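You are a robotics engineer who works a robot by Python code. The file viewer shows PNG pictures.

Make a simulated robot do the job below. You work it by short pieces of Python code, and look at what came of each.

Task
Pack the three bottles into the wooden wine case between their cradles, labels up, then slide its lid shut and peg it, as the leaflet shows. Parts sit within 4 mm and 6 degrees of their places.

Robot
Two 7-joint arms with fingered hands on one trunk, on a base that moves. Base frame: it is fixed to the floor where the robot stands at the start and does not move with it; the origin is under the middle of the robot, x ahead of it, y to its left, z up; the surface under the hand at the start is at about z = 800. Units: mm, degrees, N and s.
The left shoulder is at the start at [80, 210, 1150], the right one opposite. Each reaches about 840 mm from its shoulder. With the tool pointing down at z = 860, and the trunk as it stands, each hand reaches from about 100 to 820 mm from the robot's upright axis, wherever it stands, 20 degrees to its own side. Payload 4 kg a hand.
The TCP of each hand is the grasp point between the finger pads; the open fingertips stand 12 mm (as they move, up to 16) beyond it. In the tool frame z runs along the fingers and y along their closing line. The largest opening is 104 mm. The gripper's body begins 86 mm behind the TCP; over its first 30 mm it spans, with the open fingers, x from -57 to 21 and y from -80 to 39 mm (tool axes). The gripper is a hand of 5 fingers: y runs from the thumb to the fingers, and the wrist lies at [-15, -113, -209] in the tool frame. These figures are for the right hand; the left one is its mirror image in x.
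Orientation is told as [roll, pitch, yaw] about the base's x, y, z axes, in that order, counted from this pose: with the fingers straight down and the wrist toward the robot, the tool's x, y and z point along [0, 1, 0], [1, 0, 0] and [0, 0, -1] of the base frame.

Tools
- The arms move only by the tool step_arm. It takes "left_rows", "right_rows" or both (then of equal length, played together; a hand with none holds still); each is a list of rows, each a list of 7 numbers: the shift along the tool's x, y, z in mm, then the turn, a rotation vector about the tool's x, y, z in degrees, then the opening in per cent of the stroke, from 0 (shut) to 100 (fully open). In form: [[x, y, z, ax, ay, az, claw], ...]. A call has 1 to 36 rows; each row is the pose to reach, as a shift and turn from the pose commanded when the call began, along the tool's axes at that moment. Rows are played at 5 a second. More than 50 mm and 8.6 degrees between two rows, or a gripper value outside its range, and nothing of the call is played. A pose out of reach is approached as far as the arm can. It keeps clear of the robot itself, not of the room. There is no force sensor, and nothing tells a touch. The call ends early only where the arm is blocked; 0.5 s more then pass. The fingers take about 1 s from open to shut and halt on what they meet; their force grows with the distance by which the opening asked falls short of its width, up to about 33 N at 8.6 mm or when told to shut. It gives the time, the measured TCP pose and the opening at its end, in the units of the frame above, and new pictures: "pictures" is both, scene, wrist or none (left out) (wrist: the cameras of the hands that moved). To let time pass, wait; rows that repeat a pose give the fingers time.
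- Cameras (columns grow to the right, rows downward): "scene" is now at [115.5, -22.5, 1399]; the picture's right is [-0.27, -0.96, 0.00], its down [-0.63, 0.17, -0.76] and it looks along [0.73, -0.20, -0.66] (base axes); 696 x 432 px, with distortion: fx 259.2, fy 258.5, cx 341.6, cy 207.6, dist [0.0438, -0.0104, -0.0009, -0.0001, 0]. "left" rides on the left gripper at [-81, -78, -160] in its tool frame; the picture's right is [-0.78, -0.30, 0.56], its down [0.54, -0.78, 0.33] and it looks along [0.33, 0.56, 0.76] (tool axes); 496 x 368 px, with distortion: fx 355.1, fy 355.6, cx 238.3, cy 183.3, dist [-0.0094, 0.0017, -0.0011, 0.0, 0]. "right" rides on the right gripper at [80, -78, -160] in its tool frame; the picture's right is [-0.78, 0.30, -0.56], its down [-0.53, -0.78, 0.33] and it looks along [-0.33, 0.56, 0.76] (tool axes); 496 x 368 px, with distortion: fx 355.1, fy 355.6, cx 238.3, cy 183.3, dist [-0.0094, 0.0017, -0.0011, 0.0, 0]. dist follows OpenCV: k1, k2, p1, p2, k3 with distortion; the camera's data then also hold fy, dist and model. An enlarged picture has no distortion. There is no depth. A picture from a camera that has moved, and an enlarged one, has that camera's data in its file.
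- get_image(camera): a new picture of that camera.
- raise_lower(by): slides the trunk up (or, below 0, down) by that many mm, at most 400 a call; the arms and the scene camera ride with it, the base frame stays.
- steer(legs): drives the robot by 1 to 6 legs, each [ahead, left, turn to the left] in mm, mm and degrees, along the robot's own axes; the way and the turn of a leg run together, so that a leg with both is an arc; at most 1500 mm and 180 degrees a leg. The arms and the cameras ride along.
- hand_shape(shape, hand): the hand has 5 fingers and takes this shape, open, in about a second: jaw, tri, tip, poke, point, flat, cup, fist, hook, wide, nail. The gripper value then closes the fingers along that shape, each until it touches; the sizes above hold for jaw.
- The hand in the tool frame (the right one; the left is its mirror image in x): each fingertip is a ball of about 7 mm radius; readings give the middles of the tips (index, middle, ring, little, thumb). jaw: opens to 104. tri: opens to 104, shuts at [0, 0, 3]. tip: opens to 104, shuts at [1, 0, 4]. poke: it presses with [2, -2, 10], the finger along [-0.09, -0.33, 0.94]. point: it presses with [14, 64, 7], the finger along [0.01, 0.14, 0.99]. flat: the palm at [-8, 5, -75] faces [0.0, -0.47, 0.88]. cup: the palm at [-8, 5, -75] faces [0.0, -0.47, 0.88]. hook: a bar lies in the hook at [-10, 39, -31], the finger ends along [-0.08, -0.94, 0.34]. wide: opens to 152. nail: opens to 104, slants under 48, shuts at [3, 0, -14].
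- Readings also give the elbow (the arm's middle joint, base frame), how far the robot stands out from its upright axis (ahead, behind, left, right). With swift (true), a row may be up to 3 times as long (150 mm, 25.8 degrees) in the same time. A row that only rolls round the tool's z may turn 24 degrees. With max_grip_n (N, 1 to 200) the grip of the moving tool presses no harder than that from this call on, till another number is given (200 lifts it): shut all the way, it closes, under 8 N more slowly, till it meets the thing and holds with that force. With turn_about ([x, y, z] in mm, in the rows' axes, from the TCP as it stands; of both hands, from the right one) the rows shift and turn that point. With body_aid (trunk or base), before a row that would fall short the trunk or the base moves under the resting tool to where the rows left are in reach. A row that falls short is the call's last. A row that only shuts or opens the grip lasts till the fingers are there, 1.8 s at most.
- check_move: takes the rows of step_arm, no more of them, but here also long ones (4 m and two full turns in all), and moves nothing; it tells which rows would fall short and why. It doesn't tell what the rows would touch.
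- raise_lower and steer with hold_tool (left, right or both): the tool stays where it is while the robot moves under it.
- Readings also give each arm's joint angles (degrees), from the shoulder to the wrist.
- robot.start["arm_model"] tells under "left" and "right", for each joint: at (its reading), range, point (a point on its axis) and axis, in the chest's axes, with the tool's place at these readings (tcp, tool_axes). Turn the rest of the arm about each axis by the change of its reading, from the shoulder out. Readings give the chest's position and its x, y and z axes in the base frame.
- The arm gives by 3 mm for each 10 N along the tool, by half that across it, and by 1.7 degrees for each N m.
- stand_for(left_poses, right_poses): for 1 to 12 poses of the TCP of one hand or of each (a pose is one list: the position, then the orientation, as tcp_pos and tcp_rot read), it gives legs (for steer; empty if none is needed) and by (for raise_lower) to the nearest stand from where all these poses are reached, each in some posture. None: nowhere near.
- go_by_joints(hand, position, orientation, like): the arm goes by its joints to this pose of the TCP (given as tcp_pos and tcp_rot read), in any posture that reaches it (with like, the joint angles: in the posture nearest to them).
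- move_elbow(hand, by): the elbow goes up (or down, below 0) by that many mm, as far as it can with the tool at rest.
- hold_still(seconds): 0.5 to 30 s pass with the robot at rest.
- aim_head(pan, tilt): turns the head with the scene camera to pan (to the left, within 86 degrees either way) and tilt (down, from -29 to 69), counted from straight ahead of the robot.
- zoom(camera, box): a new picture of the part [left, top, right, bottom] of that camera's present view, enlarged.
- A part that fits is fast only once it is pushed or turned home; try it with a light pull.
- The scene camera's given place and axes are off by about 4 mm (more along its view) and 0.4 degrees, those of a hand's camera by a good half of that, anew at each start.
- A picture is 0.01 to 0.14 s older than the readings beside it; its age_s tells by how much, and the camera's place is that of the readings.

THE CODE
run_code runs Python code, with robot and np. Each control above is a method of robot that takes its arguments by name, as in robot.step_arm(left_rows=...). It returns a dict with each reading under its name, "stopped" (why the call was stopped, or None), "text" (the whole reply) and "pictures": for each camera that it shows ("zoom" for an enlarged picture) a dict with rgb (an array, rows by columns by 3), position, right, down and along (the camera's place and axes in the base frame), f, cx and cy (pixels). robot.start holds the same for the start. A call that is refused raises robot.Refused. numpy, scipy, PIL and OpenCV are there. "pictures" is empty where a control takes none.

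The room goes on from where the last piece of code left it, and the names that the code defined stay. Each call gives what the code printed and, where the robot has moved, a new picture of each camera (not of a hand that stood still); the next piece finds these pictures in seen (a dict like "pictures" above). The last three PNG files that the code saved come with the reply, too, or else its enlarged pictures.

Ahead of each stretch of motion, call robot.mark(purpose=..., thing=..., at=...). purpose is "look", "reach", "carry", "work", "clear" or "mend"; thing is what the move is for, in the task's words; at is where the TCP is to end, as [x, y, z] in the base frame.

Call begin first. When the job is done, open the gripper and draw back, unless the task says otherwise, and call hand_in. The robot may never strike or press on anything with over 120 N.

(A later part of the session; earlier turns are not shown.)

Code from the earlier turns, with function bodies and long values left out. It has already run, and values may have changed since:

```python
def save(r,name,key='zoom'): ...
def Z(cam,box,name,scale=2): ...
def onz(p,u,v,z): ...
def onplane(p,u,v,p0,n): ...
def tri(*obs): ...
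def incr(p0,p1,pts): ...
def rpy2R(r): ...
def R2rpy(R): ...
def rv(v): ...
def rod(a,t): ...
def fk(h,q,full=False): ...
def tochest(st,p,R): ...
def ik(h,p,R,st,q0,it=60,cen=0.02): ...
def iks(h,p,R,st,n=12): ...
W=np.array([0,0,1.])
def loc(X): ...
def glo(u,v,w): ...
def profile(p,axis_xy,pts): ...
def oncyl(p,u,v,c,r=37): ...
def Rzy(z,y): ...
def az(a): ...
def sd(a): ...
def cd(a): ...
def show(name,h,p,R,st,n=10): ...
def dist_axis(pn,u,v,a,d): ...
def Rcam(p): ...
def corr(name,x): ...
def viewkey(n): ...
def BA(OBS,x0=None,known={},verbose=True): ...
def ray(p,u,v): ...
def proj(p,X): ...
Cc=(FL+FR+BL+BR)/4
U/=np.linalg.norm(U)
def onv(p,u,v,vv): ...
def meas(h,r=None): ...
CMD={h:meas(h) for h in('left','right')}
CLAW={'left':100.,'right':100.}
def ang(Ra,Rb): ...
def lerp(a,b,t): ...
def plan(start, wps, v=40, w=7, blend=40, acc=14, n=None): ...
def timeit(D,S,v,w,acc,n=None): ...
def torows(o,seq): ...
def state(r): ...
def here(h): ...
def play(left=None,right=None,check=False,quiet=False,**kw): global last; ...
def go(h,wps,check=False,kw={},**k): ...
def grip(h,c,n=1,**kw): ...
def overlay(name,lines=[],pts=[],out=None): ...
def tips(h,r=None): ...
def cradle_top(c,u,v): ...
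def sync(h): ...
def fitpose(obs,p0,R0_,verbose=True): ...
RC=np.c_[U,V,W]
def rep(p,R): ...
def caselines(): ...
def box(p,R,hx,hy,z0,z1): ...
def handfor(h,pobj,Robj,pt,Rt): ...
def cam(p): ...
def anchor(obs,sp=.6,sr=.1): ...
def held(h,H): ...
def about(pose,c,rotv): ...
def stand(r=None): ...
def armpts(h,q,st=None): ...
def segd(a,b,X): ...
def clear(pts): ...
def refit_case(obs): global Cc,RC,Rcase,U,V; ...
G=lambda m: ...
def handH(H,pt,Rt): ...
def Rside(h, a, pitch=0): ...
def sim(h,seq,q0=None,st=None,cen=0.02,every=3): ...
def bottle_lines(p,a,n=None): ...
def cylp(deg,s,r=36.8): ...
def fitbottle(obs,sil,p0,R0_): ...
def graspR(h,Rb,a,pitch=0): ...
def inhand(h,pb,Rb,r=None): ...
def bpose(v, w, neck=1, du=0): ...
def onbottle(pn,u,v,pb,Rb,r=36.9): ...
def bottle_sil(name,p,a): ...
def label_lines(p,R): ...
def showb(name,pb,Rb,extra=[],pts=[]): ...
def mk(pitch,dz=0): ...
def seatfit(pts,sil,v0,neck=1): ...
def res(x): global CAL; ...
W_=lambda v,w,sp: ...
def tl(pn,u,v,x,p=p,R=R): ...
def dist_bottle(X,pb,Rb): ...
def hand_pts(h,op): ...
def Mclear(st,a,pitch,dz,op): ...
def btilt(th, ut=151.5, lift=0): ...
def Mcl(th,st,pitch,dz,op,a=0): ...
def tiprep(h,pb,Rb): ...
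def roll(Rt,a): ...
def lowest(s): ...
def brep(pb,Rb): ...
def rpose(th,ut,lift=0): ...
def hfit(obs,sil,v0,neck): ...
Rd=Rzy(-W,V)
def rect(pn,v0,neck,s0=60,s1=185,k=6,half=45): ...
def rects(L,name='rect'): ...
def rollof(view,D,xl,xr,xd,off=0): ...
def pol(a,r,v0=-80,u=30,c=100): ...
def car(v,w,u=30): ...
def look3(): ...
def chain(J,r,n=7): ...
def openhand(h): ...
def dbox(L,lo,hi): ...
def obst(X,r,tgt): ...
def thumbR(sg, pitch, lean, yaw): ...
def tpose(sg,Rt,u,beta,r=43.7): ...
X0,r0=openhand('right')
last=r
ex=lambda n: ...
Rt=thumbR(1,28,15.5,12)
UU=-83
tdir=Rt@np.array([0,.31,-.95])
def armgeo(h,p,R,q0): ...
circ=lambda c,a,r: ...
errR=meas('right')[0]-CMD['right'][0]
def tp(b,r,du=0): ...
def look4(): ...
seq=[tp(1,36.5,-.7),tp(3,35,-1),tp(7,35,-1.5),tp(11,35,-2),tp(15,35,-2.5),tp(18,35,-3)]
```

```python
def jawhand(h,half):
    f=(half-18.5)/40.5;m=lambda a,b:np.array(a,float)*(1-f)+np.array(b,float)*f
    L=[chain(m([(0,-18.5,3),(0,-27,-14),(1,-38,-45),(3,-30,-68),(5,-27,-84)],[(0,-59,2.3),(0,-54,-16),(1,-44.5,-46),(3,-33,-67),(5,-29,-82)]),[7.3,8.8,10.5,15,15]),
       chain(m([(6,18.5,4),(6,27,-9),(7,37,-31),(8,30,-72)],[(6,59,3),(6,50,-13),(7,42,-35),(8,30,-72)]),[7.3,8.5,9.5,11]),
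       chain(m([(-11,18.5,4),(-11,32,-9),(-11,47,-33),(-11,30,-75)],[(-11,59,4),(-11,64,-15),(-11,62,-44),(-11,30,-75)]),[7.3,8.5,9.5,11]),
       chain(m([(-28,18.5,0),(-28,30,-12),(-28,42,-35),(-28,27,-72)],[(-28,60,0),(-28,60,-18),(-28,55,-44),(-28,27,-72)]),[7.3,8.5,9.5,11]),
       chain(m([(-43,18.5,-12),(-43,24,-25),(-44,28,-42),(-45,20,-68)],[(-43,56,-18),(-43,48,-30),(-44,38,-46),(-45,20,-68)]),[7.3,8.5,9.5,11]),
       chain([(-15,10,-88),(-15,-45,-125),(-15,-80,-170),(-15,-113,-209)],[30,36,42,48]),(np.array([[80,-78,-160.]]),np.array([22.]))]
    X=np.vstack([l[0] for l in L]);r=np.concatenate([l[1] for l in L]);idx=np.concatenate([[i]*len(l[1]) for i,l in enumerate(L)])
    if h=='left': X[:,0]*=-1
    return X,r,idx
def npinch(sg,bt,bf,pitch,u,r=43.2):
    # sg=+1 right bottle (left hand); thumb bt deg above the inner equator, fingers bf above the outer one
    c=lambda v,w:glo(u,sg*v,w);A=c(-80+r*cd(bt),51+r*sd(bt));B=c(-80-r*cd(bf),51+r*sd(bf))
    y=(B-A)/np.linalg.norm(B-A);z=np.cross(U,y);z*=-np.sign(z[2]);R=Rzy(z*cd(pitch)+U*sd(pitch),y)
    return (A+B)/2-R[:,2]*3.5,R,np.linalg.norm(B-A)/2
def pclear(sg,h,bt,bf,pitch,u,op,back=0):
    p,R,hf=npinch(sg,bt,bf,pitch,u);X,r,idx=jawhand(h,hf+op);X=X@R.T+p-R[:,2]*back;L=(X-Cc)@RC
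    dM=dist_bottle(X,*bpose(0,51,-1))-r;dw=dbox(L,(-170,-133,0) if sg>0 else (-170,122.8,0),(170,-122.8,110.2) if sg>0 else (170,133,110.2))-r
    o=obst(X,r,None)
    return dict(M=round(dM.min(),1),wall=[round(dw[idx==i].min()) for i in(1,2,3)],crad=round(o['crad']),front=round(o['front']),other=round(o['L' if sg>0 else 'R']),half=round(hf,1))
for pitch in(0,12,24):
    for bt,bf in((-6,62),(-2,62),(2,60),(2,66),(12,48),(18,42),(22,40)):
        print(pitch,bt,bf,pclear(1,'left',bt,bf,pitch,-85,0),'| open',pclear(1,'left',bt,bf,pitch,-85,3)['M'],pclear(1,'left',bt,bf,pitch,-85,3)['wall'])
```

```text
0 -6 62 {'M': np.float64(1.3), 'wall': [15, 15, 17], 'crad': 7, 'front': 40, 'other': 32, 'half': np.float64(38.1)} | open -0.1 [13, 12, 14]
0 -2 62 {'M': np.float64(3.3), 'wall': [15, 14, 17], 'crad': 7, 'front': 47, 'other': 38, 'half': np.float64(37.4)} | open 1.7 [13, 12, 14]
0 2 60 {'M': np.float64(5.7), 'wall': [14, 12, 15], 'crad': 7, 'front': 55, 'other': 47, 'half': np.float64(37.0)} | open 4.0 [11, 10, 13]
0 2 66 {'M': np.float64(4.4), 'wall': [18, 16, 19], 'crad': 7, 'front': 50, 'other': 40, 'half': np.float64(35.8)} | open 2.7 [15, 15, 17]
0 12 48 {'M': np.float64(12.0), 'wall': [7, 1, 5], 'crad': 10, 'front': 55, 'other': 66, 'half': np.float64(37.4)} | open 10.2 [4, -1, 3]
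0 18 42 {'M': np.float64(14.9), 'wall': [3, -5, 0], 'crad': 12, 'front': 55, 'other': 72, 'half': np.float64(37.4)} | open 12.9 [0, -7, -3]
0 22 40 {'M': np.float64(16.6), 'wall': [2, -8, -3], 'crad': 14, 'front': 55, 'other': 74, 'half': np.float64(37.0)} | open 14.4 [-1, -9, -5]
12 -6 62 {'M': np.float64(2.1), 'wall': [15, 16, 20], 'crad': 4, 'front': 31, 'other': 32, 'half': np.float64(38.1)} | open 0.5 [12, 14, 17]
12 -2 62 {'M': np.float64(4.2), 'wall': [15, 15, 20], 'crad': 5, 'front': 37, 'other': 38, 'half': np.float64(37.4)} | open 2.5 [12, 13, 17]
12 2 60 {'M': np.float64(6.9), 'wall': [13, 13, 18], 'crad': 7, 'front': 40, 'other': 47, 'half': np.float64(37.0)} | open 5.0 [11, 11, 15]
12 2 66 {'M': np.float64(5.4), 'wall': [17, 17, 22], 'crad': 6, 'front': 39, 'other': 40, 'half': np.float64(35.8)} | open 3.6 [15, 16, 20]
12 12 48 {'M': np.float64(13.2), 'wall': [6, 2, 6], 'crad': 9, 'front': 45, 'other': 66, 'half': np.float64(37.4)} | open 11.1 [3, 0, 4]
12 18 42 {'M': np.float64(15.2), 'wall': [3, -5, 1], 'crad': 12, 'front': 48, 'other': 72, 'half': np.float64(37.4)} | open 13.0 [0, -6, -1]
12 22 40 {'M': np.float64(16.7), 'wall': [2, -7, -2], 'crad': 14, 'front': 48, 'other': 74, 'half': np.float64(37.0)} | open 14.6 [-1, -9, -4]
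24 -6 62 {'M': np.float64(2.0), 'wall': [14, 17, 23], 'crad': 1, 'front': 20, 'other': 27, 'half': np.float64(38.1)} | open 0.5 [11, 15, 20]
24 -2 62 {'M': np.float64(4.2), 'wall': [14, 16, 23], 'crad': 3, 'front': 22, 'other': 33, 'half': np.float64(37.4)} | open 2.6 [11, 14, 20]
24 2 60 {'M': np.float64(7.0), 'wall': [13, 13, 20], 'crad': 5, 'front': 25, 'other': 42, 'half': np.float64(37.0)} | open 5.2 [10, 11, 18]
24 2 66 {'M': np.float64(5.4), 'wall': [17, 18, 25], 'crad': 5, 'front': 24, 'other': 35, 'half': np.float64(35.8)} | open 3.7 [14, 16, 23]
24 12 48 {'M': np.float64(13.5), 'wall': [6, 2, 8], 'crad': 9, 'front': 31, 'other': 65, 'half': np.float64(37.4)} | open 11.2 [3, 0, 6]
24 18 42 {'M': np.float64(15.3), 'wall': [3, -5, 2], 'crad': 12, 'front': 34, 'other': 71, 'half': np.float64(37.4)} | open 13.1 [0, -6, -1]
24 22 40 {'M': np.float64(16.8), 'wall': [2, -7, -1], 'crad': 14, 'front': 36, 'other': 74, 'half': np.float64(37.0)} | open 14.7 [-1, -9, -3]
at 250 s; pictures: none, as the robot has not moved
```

```python
PIT=8;UP=-83
pP,RP_,hf=npinch(1,-1,63,PIT,UP);errL=np.array([1.,0.5,0.])
preL=pP-RP_[:,2]*42-errL;OPN=round((2*(hf+3.5)-14)/104*100);print(hf,OPN,loc(pP),R2rpy(RP_))
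a=tp(18,41,-3);b=tp(19,47,-3)
sr=[a,b]+plan(b,[(b[0]+tdir*45,Rt,100,22),(glo(-40,-110,190),lerp(b,(b[0],Rd,0),.45)[1],100),(glo(0,-225,190),Rd,100)],v=40,w=8,blend=30)
sl=plan(here('left'),[(preL-RP_[:,2]*70+W*15,lerp(here('left'),(preL,RP_,0),.9)[1],OPN),(preL,RP_,OPN,18)],v=40,w=8,blend=40)
sl=[here('left')]*6+sl;n=max(len(sl),len(sr));print(len(sl),len(sr))
from scipy.spatial.distance import cdist
XL,rL,_=jawhand('left',hf+3.5)
pad=lambda s:s+[s[-1]]*(n-len(s))
print([round((cdist(XL@l[1].T+l[0],X0@r_[1].T+r_[0])-rL[:,None]-r0[None]).min()) for l,r_ in zip(pad(sl),pad(sr))])
print([round(min(obst(X0@s[1].T+s[0]+errR,r0,'R').values())) for s in sr],[round(min(obst(XL@s[1].T+s[0],rL,None).values())) for s in sl])
sim('left',sl+plan(sl[-1],[(pP,RP_,0),npinch(1,16,46,PIT,UP)[:2]+(0,)]),every=4);sim('right',sr,every=4)
```

```text
37.02962739033124 64 [-83.49 -66.37  72.81] [   8.   -32.  -102.9]
23 19
[154, 148, 141, 127, 135, 146, 160, 177, 194, 215, 240, 240, 222, 205, 189, 175, 160, 141, 122, 112, 106, 102, 100]
[3, 9, 16, 26, 44, 45, 46, 38, 41, 51, 62, 74, 78, 73, 70, 69, 71, 72, 73] [156, 156, 156, 156, 156, 156, 151, 135, 111, 89, 73, 67, 54, 46, 46, 54, 63, 66, 61, 49, 34, 21, 13]
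0 [ 91.  61. -77. 119.  54. -81.  23.] e0 elb [ 272.  338. 1053.] clr 342
4 [ 90.  60. -76. 119.  54. -81.  22.] e0 elb [ 273.  335. 1049.] clr 342
8 [ 89.  55. -75. 120.  57. -77.  12.] e0 elb [ 277.  320. 1028.] clr 328
12 [ 78.  46. -73. 115.  70. -68. -15.] e0 elb [308. 282. 993.] clr 281
16 [ 57.  45. -67.  99.  88. -65. -45.] e0 elb [371. 239. 987.] clr 218
20 [ 41.  42. -61.  81.  97. -67. -72.] e0 elb [399. 187. 975.] clr 143
24 [ 33.  38. -57.  71.  97. -66. -83.] e0 elb [398. 156. 963.] clr 92
28 [ 27.  46. -62.  75.  82. -65. -65.] e0 elb [435. 150. 990.] clr 125
0 [ -2.  50. -81.  77. -20. -95.  77.] e0 elb [ 364. -389. 1009.] clr 135
4 [ -6.  44. -64.  85. -27. -93.  58.] e0 elb [ 342. -372.  983.] clr 168
8 [ 17.  41. -57. 103.   5. -77.  16.] e0 elb [ 299. -439.  972.] clr 211
12 [ 32.  55. -54.  91.  56. -75. -24.] e0 elb [ 301. -511. 1025.] clr 281
16 [ 30.  73. -57.  56.  90. -88. -64.] e0 elb [ 340. -534. 1106.] clr 342
18 [ 27.  77. -60.  47.  96. -92. -73.] e0 elb [ 354. -530. 1129.] clr 351
at 250 s; pictures: none, as the robot has not moved
```

```python
sr=[a,b]+plan(b,[(b[0]+tdir*45,Rt,100,22),(glo(-55,-110,185),lerp(b,(b[0],Rd,0),.45)[1],100),(glo(-25,-225,175),Rd,100)],v=40,w=8,blend=30)
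sl=sl[3:]
robot.mark(purpose='mend',thing='right-hand bottle in the case',at=pP.tolist())
play(left=sl,right=sr);print(last['left_fingertips'],[loc(t) for t in tips('left')])
Z('scene',[310,140,410,230],'s1');Z('left',[0,0,496,368],'l1');Z('right',[0,0,496,368],'r1')
for n in('s1','l1','r1'): overlay(n,caselines()+ex(n),tips('left'))
```

```text
!! ["left joints allow a turn about the tool's z of: [120.0, -210.0]", "right joints allow a turn about the tool's z of: [230.0, -50.0]"]
left p [ 611.4 -204.6  907.2] loc [-87.24 -45.32 106.7 ] rpy [7.9, -31.9, -102.9] w 66.3 | err [ 2.82 -0.93 -1.38] [0.12, 0.06, -0.05] 
   q [41.2, 46.2, -70.1, 75.8, 107.1, -62.5, -81.2] elb [412.3, 195.7, 991.3]
right p [ 632.3 -393.9  971.8] loc [ -24.59 -225.17  171.3 ] rpy [-0.1, 0.0, 77.1] w 100.7 | err [ 0.36 -0.26 -3.7 ] [-0.02, -0.1, 0.0] 
   q [34.4, 78.1, -72.4, 57.1, 105.0, -84.6, -69.7] elb [328.5, -560.9, 1135.5]
t 255.0 stopped None chest [112.9, -112.0, 1204.2]
[[-5.8, 40.5, 4.2], [10.9, 40.0, 4.5], [27.7, 41.1, -0.4], [42.1, 40.5, -12.3], [-0.6, -41.7, 3.5]] [array([-92.41, -82.33, 123.89]), array([-75.82, -80.84, 125.33]), array([-59.86, -77.99, 131.99]), array([-47.23, -70.21, 143.36]), array([-87.36, -11.8 ,  81.65])]
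at 255 s; pictures: scene, right, left, s1.png, l1.png, r1.png
```

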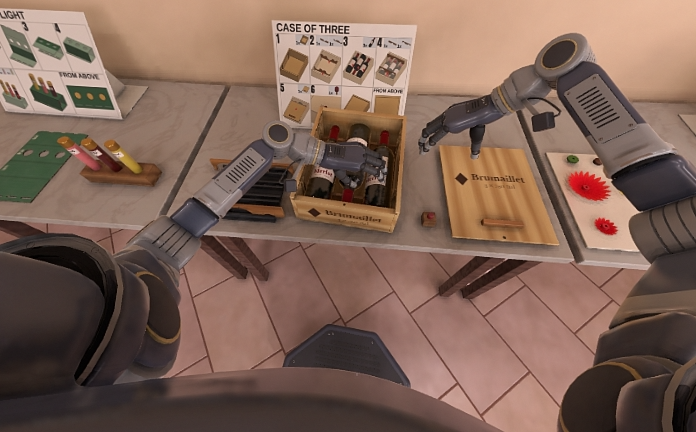

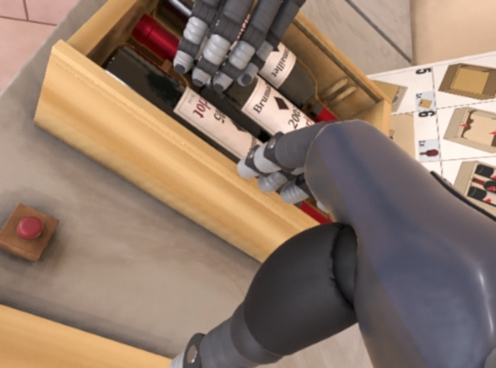

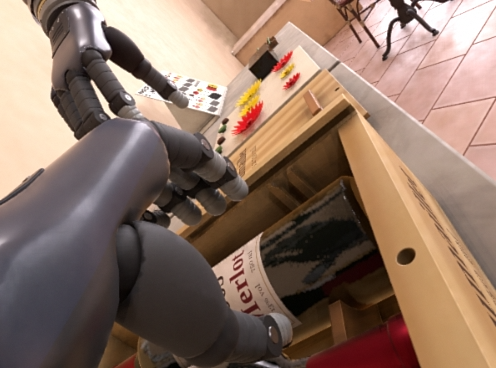

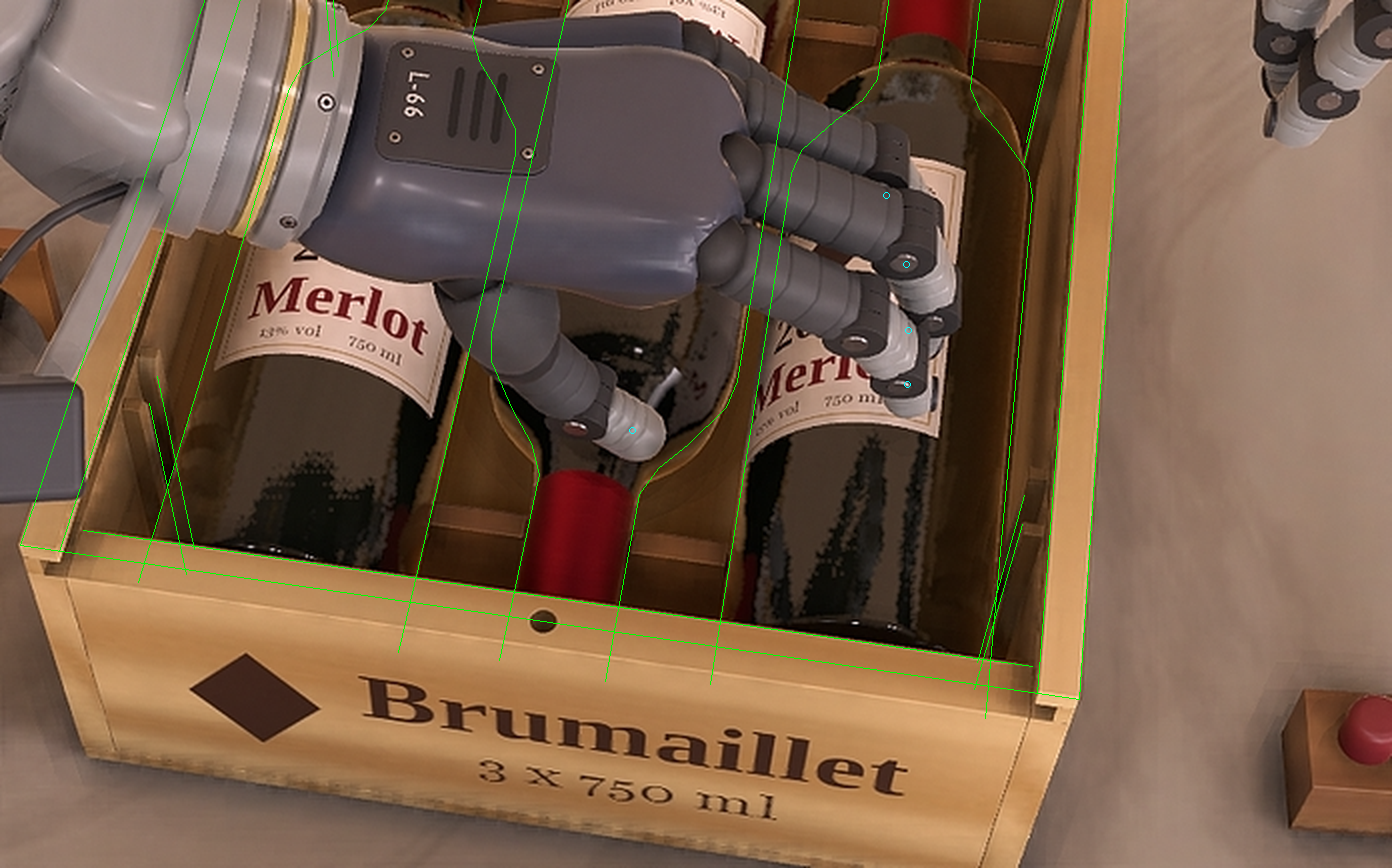

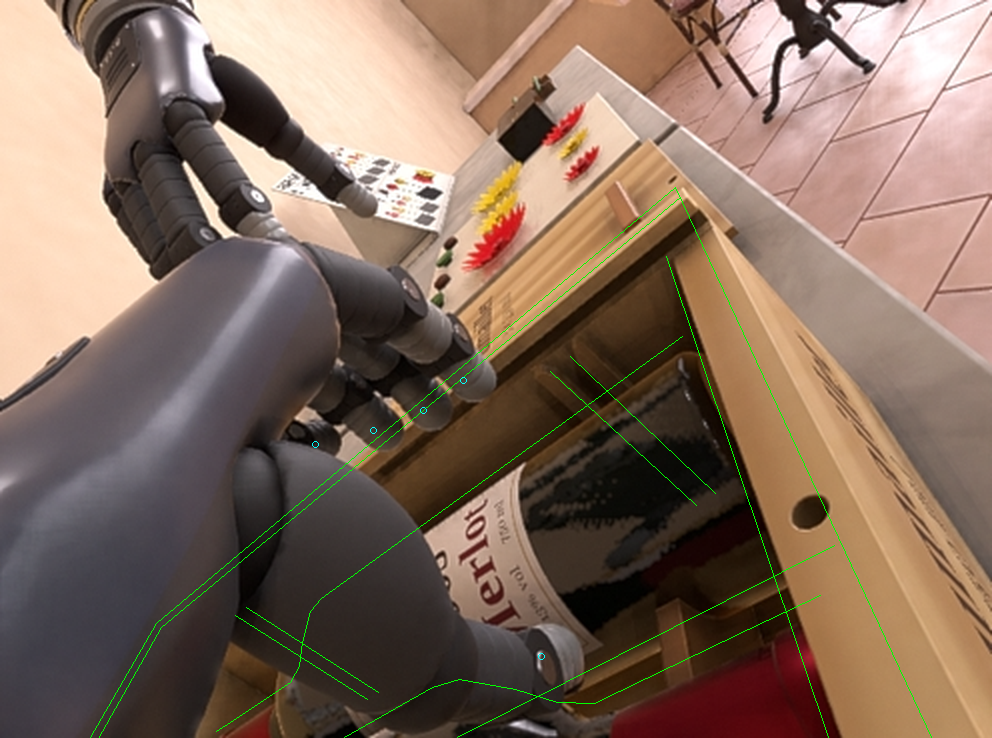

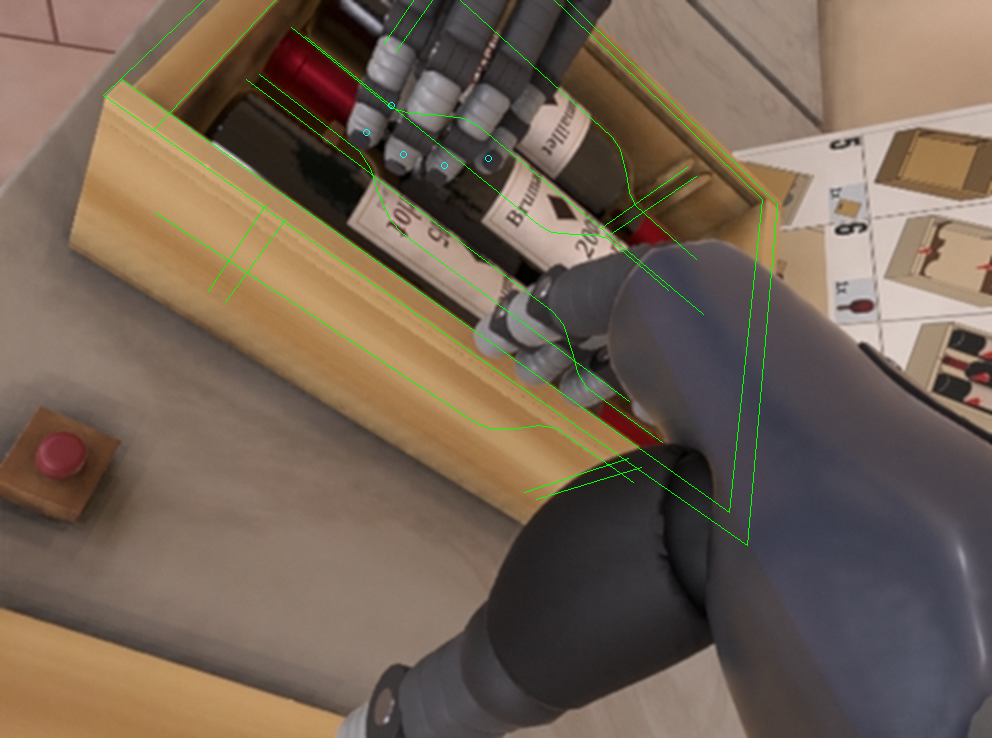

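```python
import inspect
print(CMD,CLAW,OPN)
Z('scene',[260,100,480,280],'s1')
Z('left',[0,0,496,368],'l1')
```

```text
{'left': (array([ 608.58, -203.67,  908.58]), array([[ 0.98, -0.19,  0.02],
       [-0.15, -0.83, -0.54],
       [ 0.12,  0.53, -0.84]])), 'right': (array([ 631.94, -393.64,  975.5 ]), array([[-0.97,  0.22, -0.  ],
       [ 0.22,  0.97, -0.  ],
       [ 0.  , -0.  , -1.  ]]))} {'left': np.float64(64.0), 'right': np.float64(100.0)} 64
at 255 s; pictures: s1.png, l1.png
```

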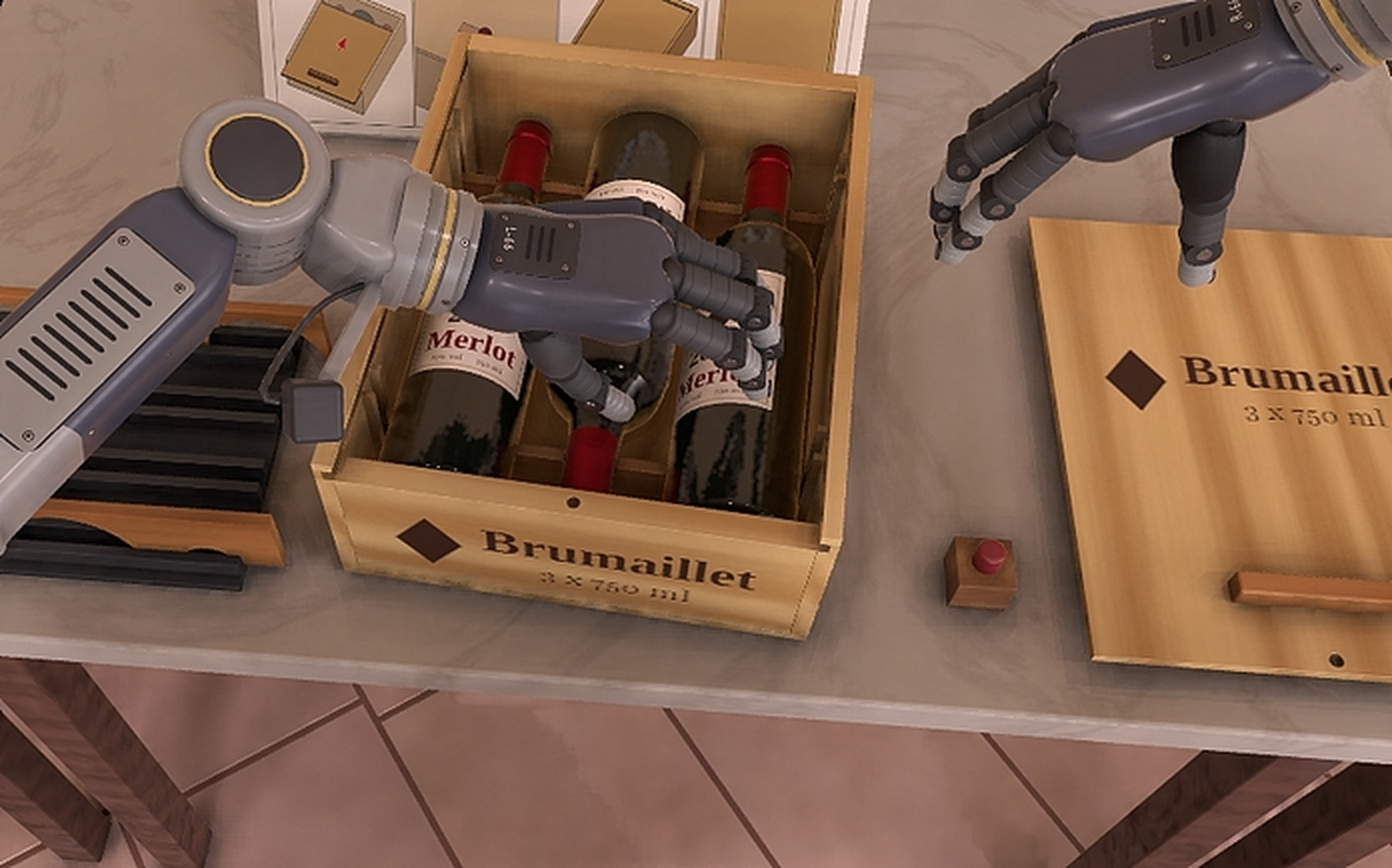

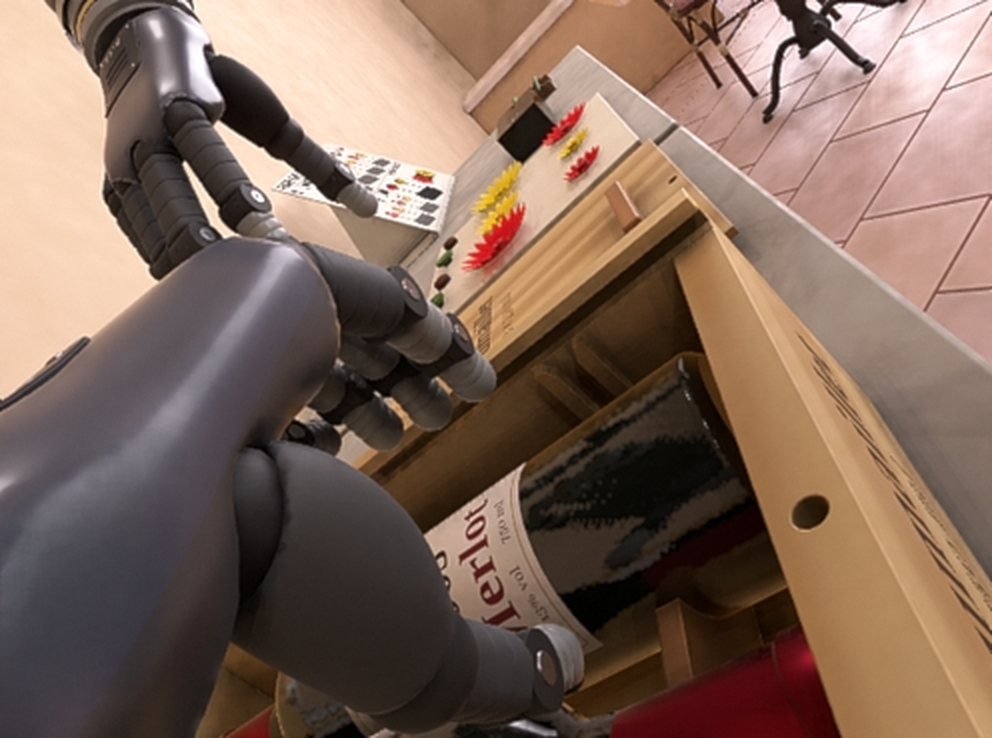

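```python
print(PIT,UP)
pP,RP_,hf=npinch(1,-1,63,PIT,UP)
pm,Rm=meas('left');err=pm-CMD['left'][0];print('err',err,loc(pP),hf,ang(Rm,CMD['left'][1]),loc(pP-RP_[:,2]*42))
for bt,bf in((-1,63),(16,46)): print(pclear(1,'left',bt,bf,PIT,UP,0),pclear(1,'left',bt,bf,PIT,UP,3))
robot.mark(purpose='reach',thing='right bottle',at=list(map(float,pP)))
go('left',[(pP-err,RP_,OPN)],v=16,acc=8)
print(loc(meas('left')[0]),loc(pP));tiprep('left')
Z('scene',[310,140,410,230],'s1');Z('left',[200,120,440,368],'l1')
```

```text
8 -83
err [ 2.82 -0.93 -1.38] [-83.49 -66.37  72.81] 37.02962739033124 0.13999700265676238 [-89.33 -44.33 108.08]
{'M': np.float64(4.0), 'wall': [15, 15, 19], 'crad': 8, 'front': 39, 'other': 39, 'half': np.float64(37.0)} {'M': np.float64(2.3), 'wall': [13, 14, 17], 'crad': 8, 'front': 39, 'other': 39, 'half': np.float64(37.0)}
{'M': np.float64(13.1), 'wall': [5, -1, 4], 'crad': 13, 'front': 53, 'other': 69, 'half': np.float64(37.0)} {'M': np.float64(10.9), 'wall': [2, -3, 1], 'crad': 12, 'front': 53, 'other': 68, 'half': np.float64(37.0)}
!! ["left joints allow a turn about the tool's z of: [110.0, -220.0]"]
left p [ 607.7 -225.7  873.2] loc [-86.14 -66.72  72.7 ] rpy [7.9, -31.8, -102.8] w 66.3 | err [ 0.16 -0.68 -1.49] [0.21, 0.04, 0.05] 
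   q [36.9, 43.3, -69.5, 70.8, 106.3, -60.0, -85.6] elb [409.3, 175.0, 978.8]
right p [ 632.2 -394.1  971.8] loc [ -24.65 -225.39  171.3 ] rpy [-0.1, 0.0, 77.1] w 100.7 | err [ 0.26 -0.46 -3.7 ] [-0.02, -0.1, 0.0] 
   q [34.4, 78.1, -72.4, 57.1, 105.0, -84.6, -69.7] elb [328.5, -560.9, 1135.5]
t 256.2 stopped None chest [112.8, -112.2, 1204.2]
[-86.14 -66.72  72.7 ] [-83.49 -66.37  72.81]
Traceback (most recent call last):
  File "code161", line 7, in <module>
    print(loc(meas('left')[0]),loc(pP));tiprep('left')
                                        ~~~~~~^^^^^^^^
TypeError: tiprep() missing 2 required positional arguments: 'pb' and 'Rb'
at 256 s; pictures: scene, left
```

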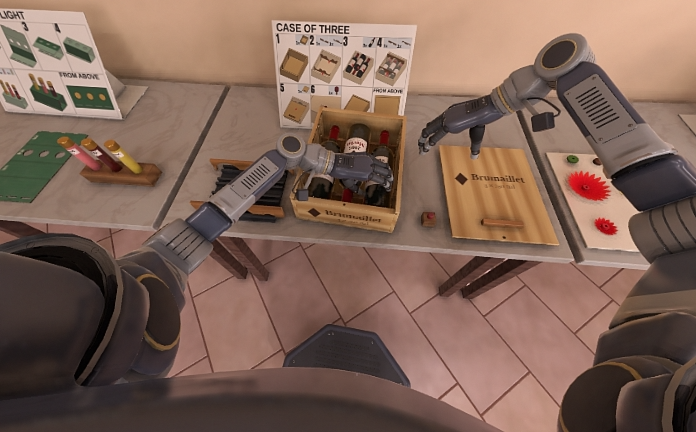

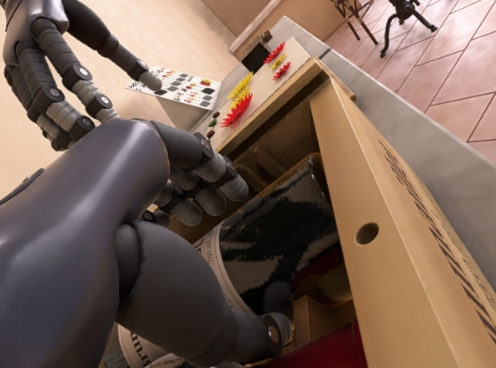

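```python
T=tips('left');print(T)
def tl(h):
    for t in tips(h):
        l=loc(t);sg=-1 if l[1]>20 or h=='right' else 1
        dv=l[1]+80*sg;dw=l[2]-51
        print(l.round(1),'r',round(np.hypot(dv,dw),1),'ang from +V',round(np.degrees(np.arctan2(dw,dv)),1))
tl('left')
Z('scene',[310,140,410,230],'s1');Z('left',[180,130,420,368],'l1')
```

```text
[array([ 594.46, -260.67,  890.33]), array([ 610.95, -262.9 ,  891.76]), array([ 627.15, -263.67,  898.43]), array([ 641.19, -258.9 ,  909.81]), array([ 615.03, -192.94,  848.21])]
[ -91.2 -103.8   89.8] r 45.5 ang from +V 121.5
[ -74.7 -102.3   91.3] r 46.0 ang from +V 118.9
[-58.7 -99.4  97.9] r 50.8 ang from +V 112.4
[-46.1 -91.6 109.3] r 59.5 ang from +V 101.2
[-86.3 -33.1  47.7] r 47.0 ang from +V -4.0
at 256 s; pictures: s1.png, l1.png
```

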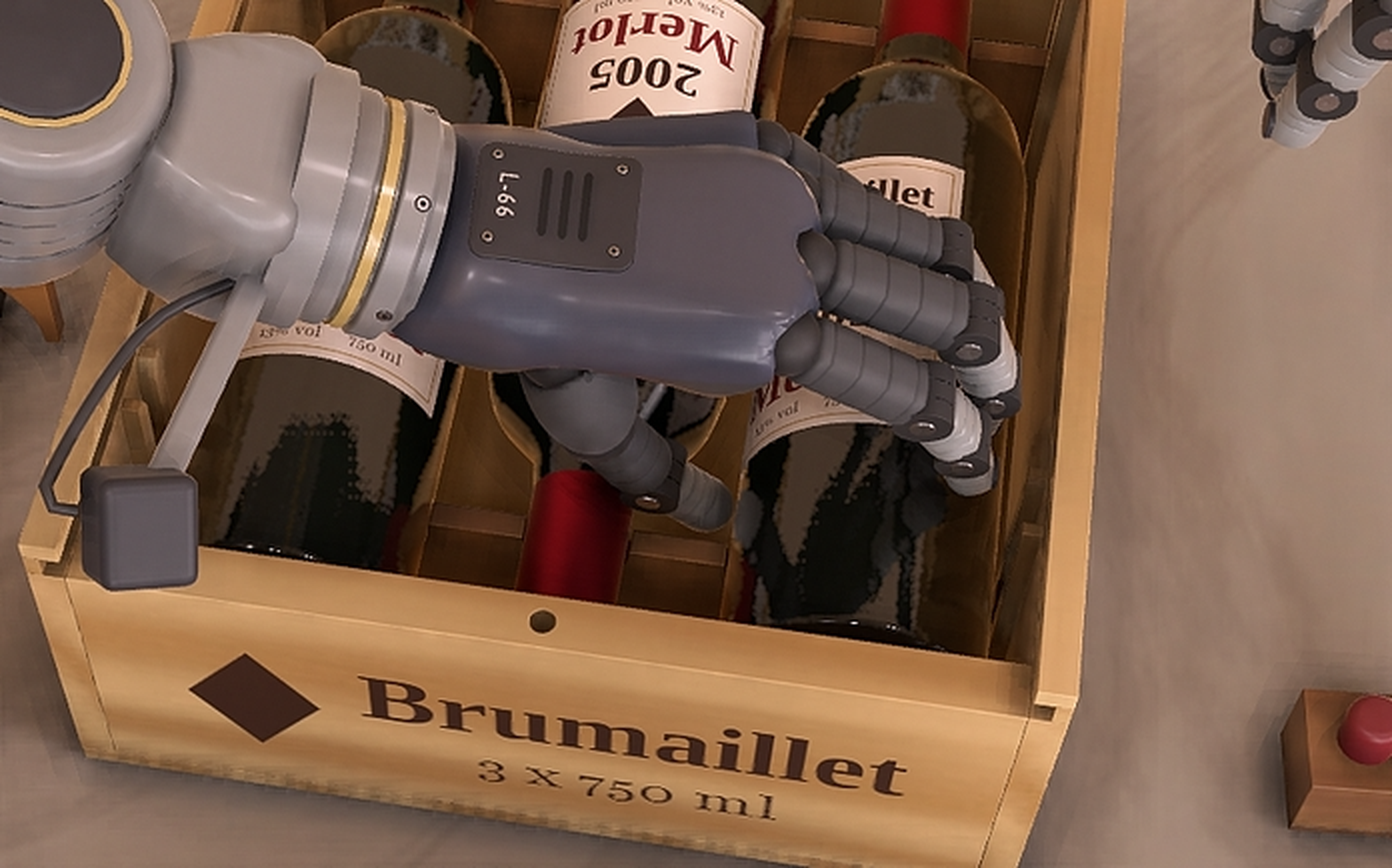

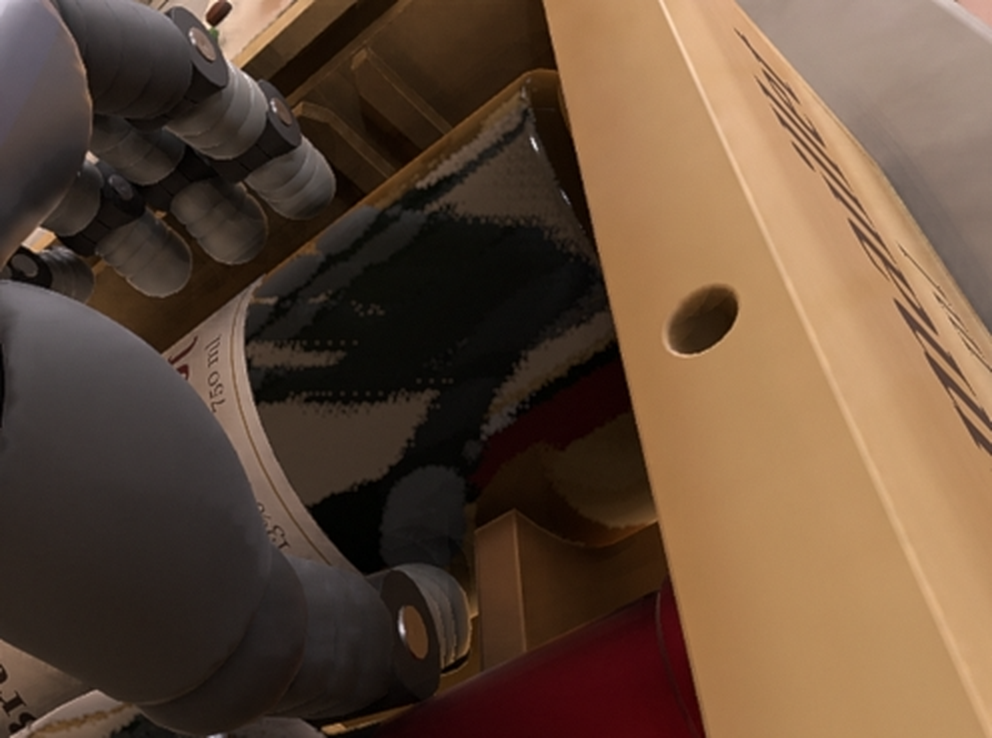

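```python
robot.mark(purpose='mend',thing='right bottle (turn its label up)',at=list(map(float,npinch(1,16,46,PIT,UP)[0])))
grip('left',0,2,quiet=True);tl('left');state(last)
Z('scene',[310,140,410,230],'s1');Z('left',[180,130,420,368],'l1')
```

```text
!! ["left joints allow a turn about the tool's z of: [110.0, -220.0]"]
[-91.9 -97.2  86.9] r 39.8 ang from +V 115.6
[-75.5 -96.8  89. ] r 41.6 ang from +V 113.8
[-60.3 -88.6  92. ] r 41.9 ang from +V 101.8
[-46.7 -93.5 112.8] r 63.3 ang from +V 102.3
[-85.7 -37.9  52.5] r 42.2 ang from +V 2.1
left p [ 607.3 -225.7  874.1] loc [-86.53 -66.81  73.6 ] rpy [7.9, -31.9, -102.9] w 53.0 | err [-0.24 -0.68 -0.59] [0.12, 0.06, -0.05] 
   q [36.9, 43.3, -69.5, 70.8, 106.4, -60.1, -85.6] elb [409.3, 175.0, 978.8]
right p [ 632.2 -393.9  971.8] loc [ -24.69 -225.2   171.3 ] rpy [-0.1, 0.0, 77.1] w 100.7 | err [ 0.26 -0.26 -3.7 ] [-0.02, -0.1, 0.0] 
   q [34.4, 78.1, -72.4, 57.1, 105.0, -84.6, -69.7] elb [328.5, -560.9, 1135.5]
t 257.5 stopped None chest [112.8, -112.1, 1204.2]
at 258 s; pictures: scene, left, s1.png, l1.png
```

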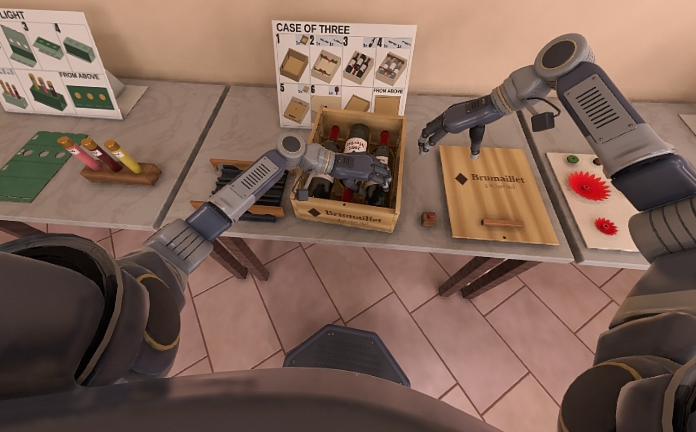

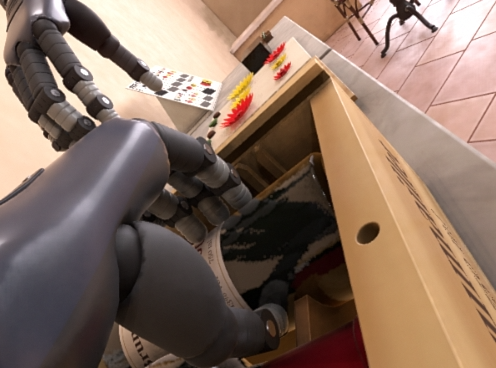

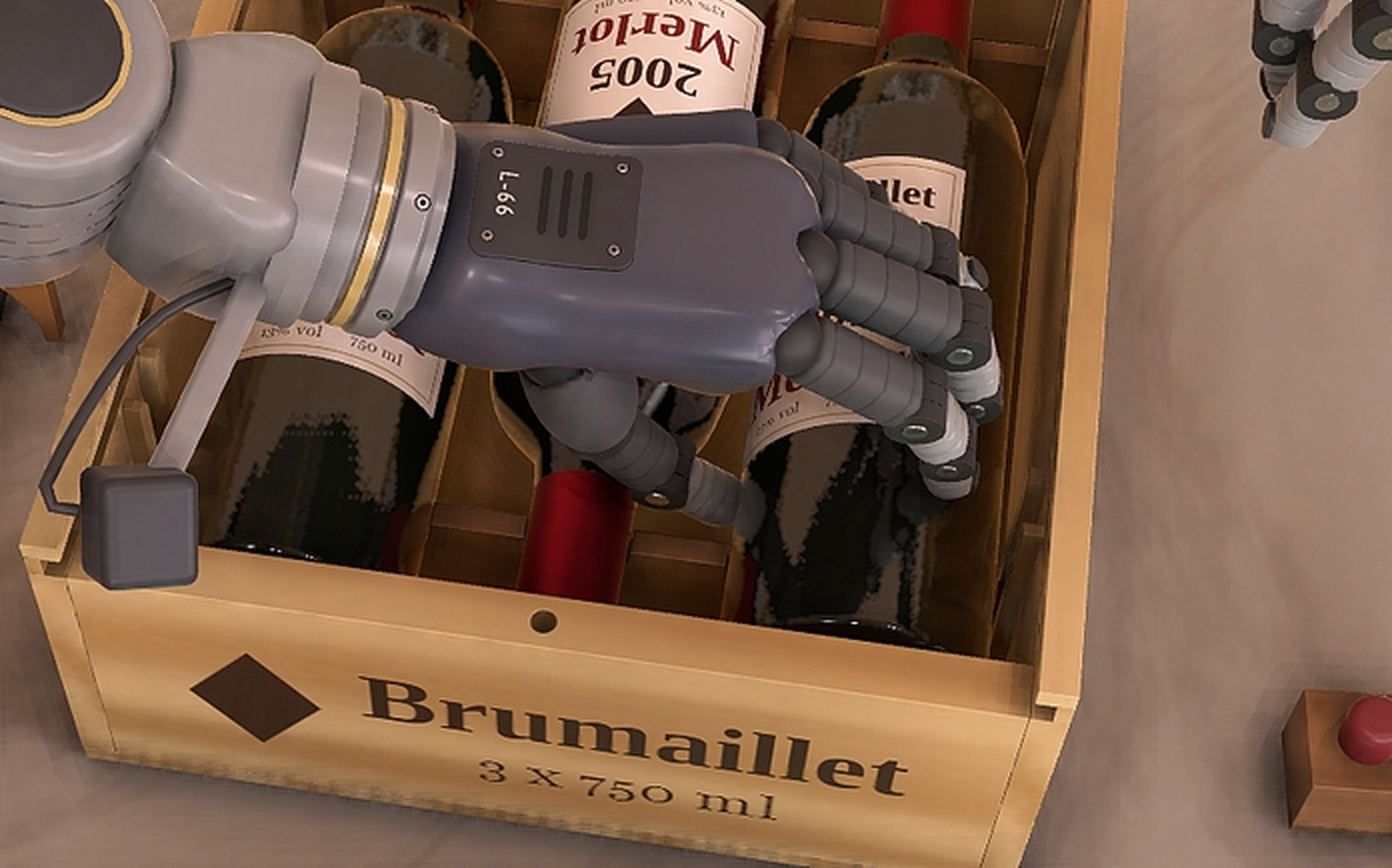

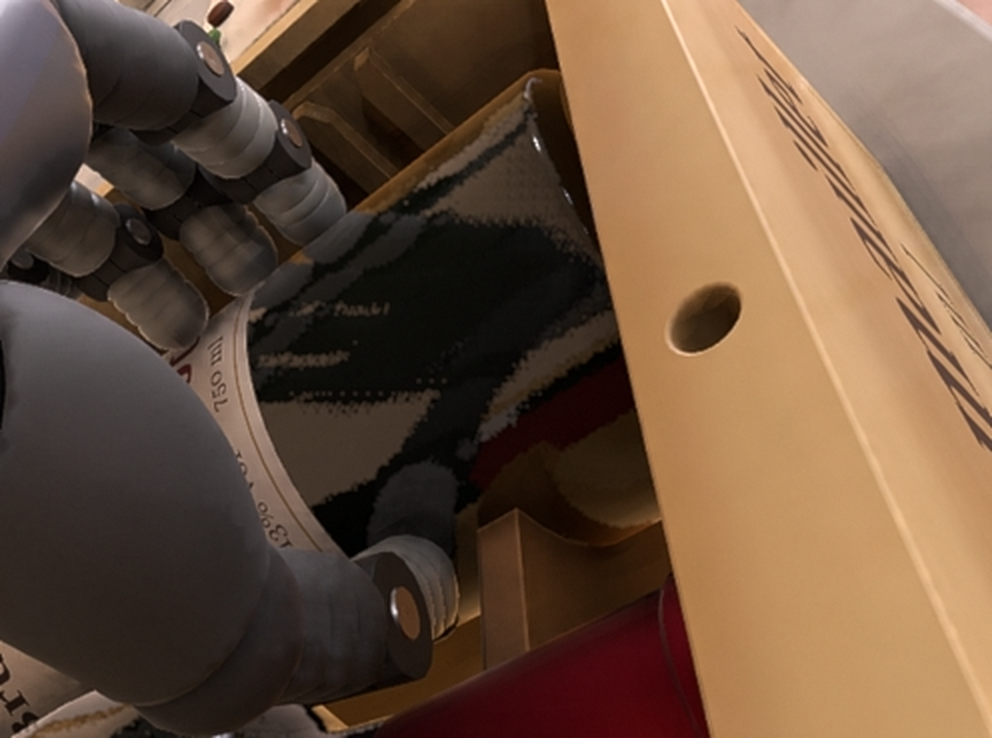

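```python
axR=glo(0,-80,51)
def twist(h,ax,deg,du,n,claw=0):
    p0,R0=CMD[h];rows=[]
    for i in range(1,n+1):
        t=i/n;t=.5*t+.5*(3*t*t-2*t**3);p,R=about((p0,R0),ax,U*deg*t);rows.append((p+U*du*t,R,claw))
    return rows
C0=CMD['left']
play(left=twist('left',axR,19,-1.5,8),quiet=True);tl('left');state(last)
Z('scene',[310,140,410,230],'s1');Z('left',[180,130,420,368],'l1')
```

```text
!! ["left joints allow a turn about the tool's z of: [130.0, -160.0]"]
[ -91.5 -104.9   81.9] r 39.7 ang from +V 128.8
[ -75.1 -103.1   83.9] r 40.2 ang from +V 125.0
[-59.7 -99.   89.2] r 42.7 ang from +V 116.5
[ -46.8 -111.6  108.2] r 65.4 ang from +V 118.9
[-86.1 -41.7  69.2] r 42.4 ang from +V 25.5
left p [ 605.7 -232.5  880. ] loc [-86.57 -73.79  79.5 ] rpy [8.1, -13.2, -102.9] w 48.2 | err [1.48 0.29 2.05] [-0.22, -0.05, 0.03] 
   q [31.9, 55.8, -77.6, 77.6, 91.4, -56.5, -61.9] elb [460.6, 174.9, 1034.0]
right p [ 632.2 -393.5  971.9] loc [ -24.78 -224.81  171.4 ] rpy [-0.1, 0.0, 77.1] w 100.7 | err [ 0.26  0.14 -3.6 ] [-0.02, -0.1, 0.0] 
   q [34.4, 78.2, -72.4, 57.0, 105.0, -84.6, -69.7] elb [328.5, -560.9, 1135.5]
t 259.6 stopped None chest [112.7, -111.5, 1203.9]
at 260 s; pictures: scene, left, s1.png, l1.png
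```

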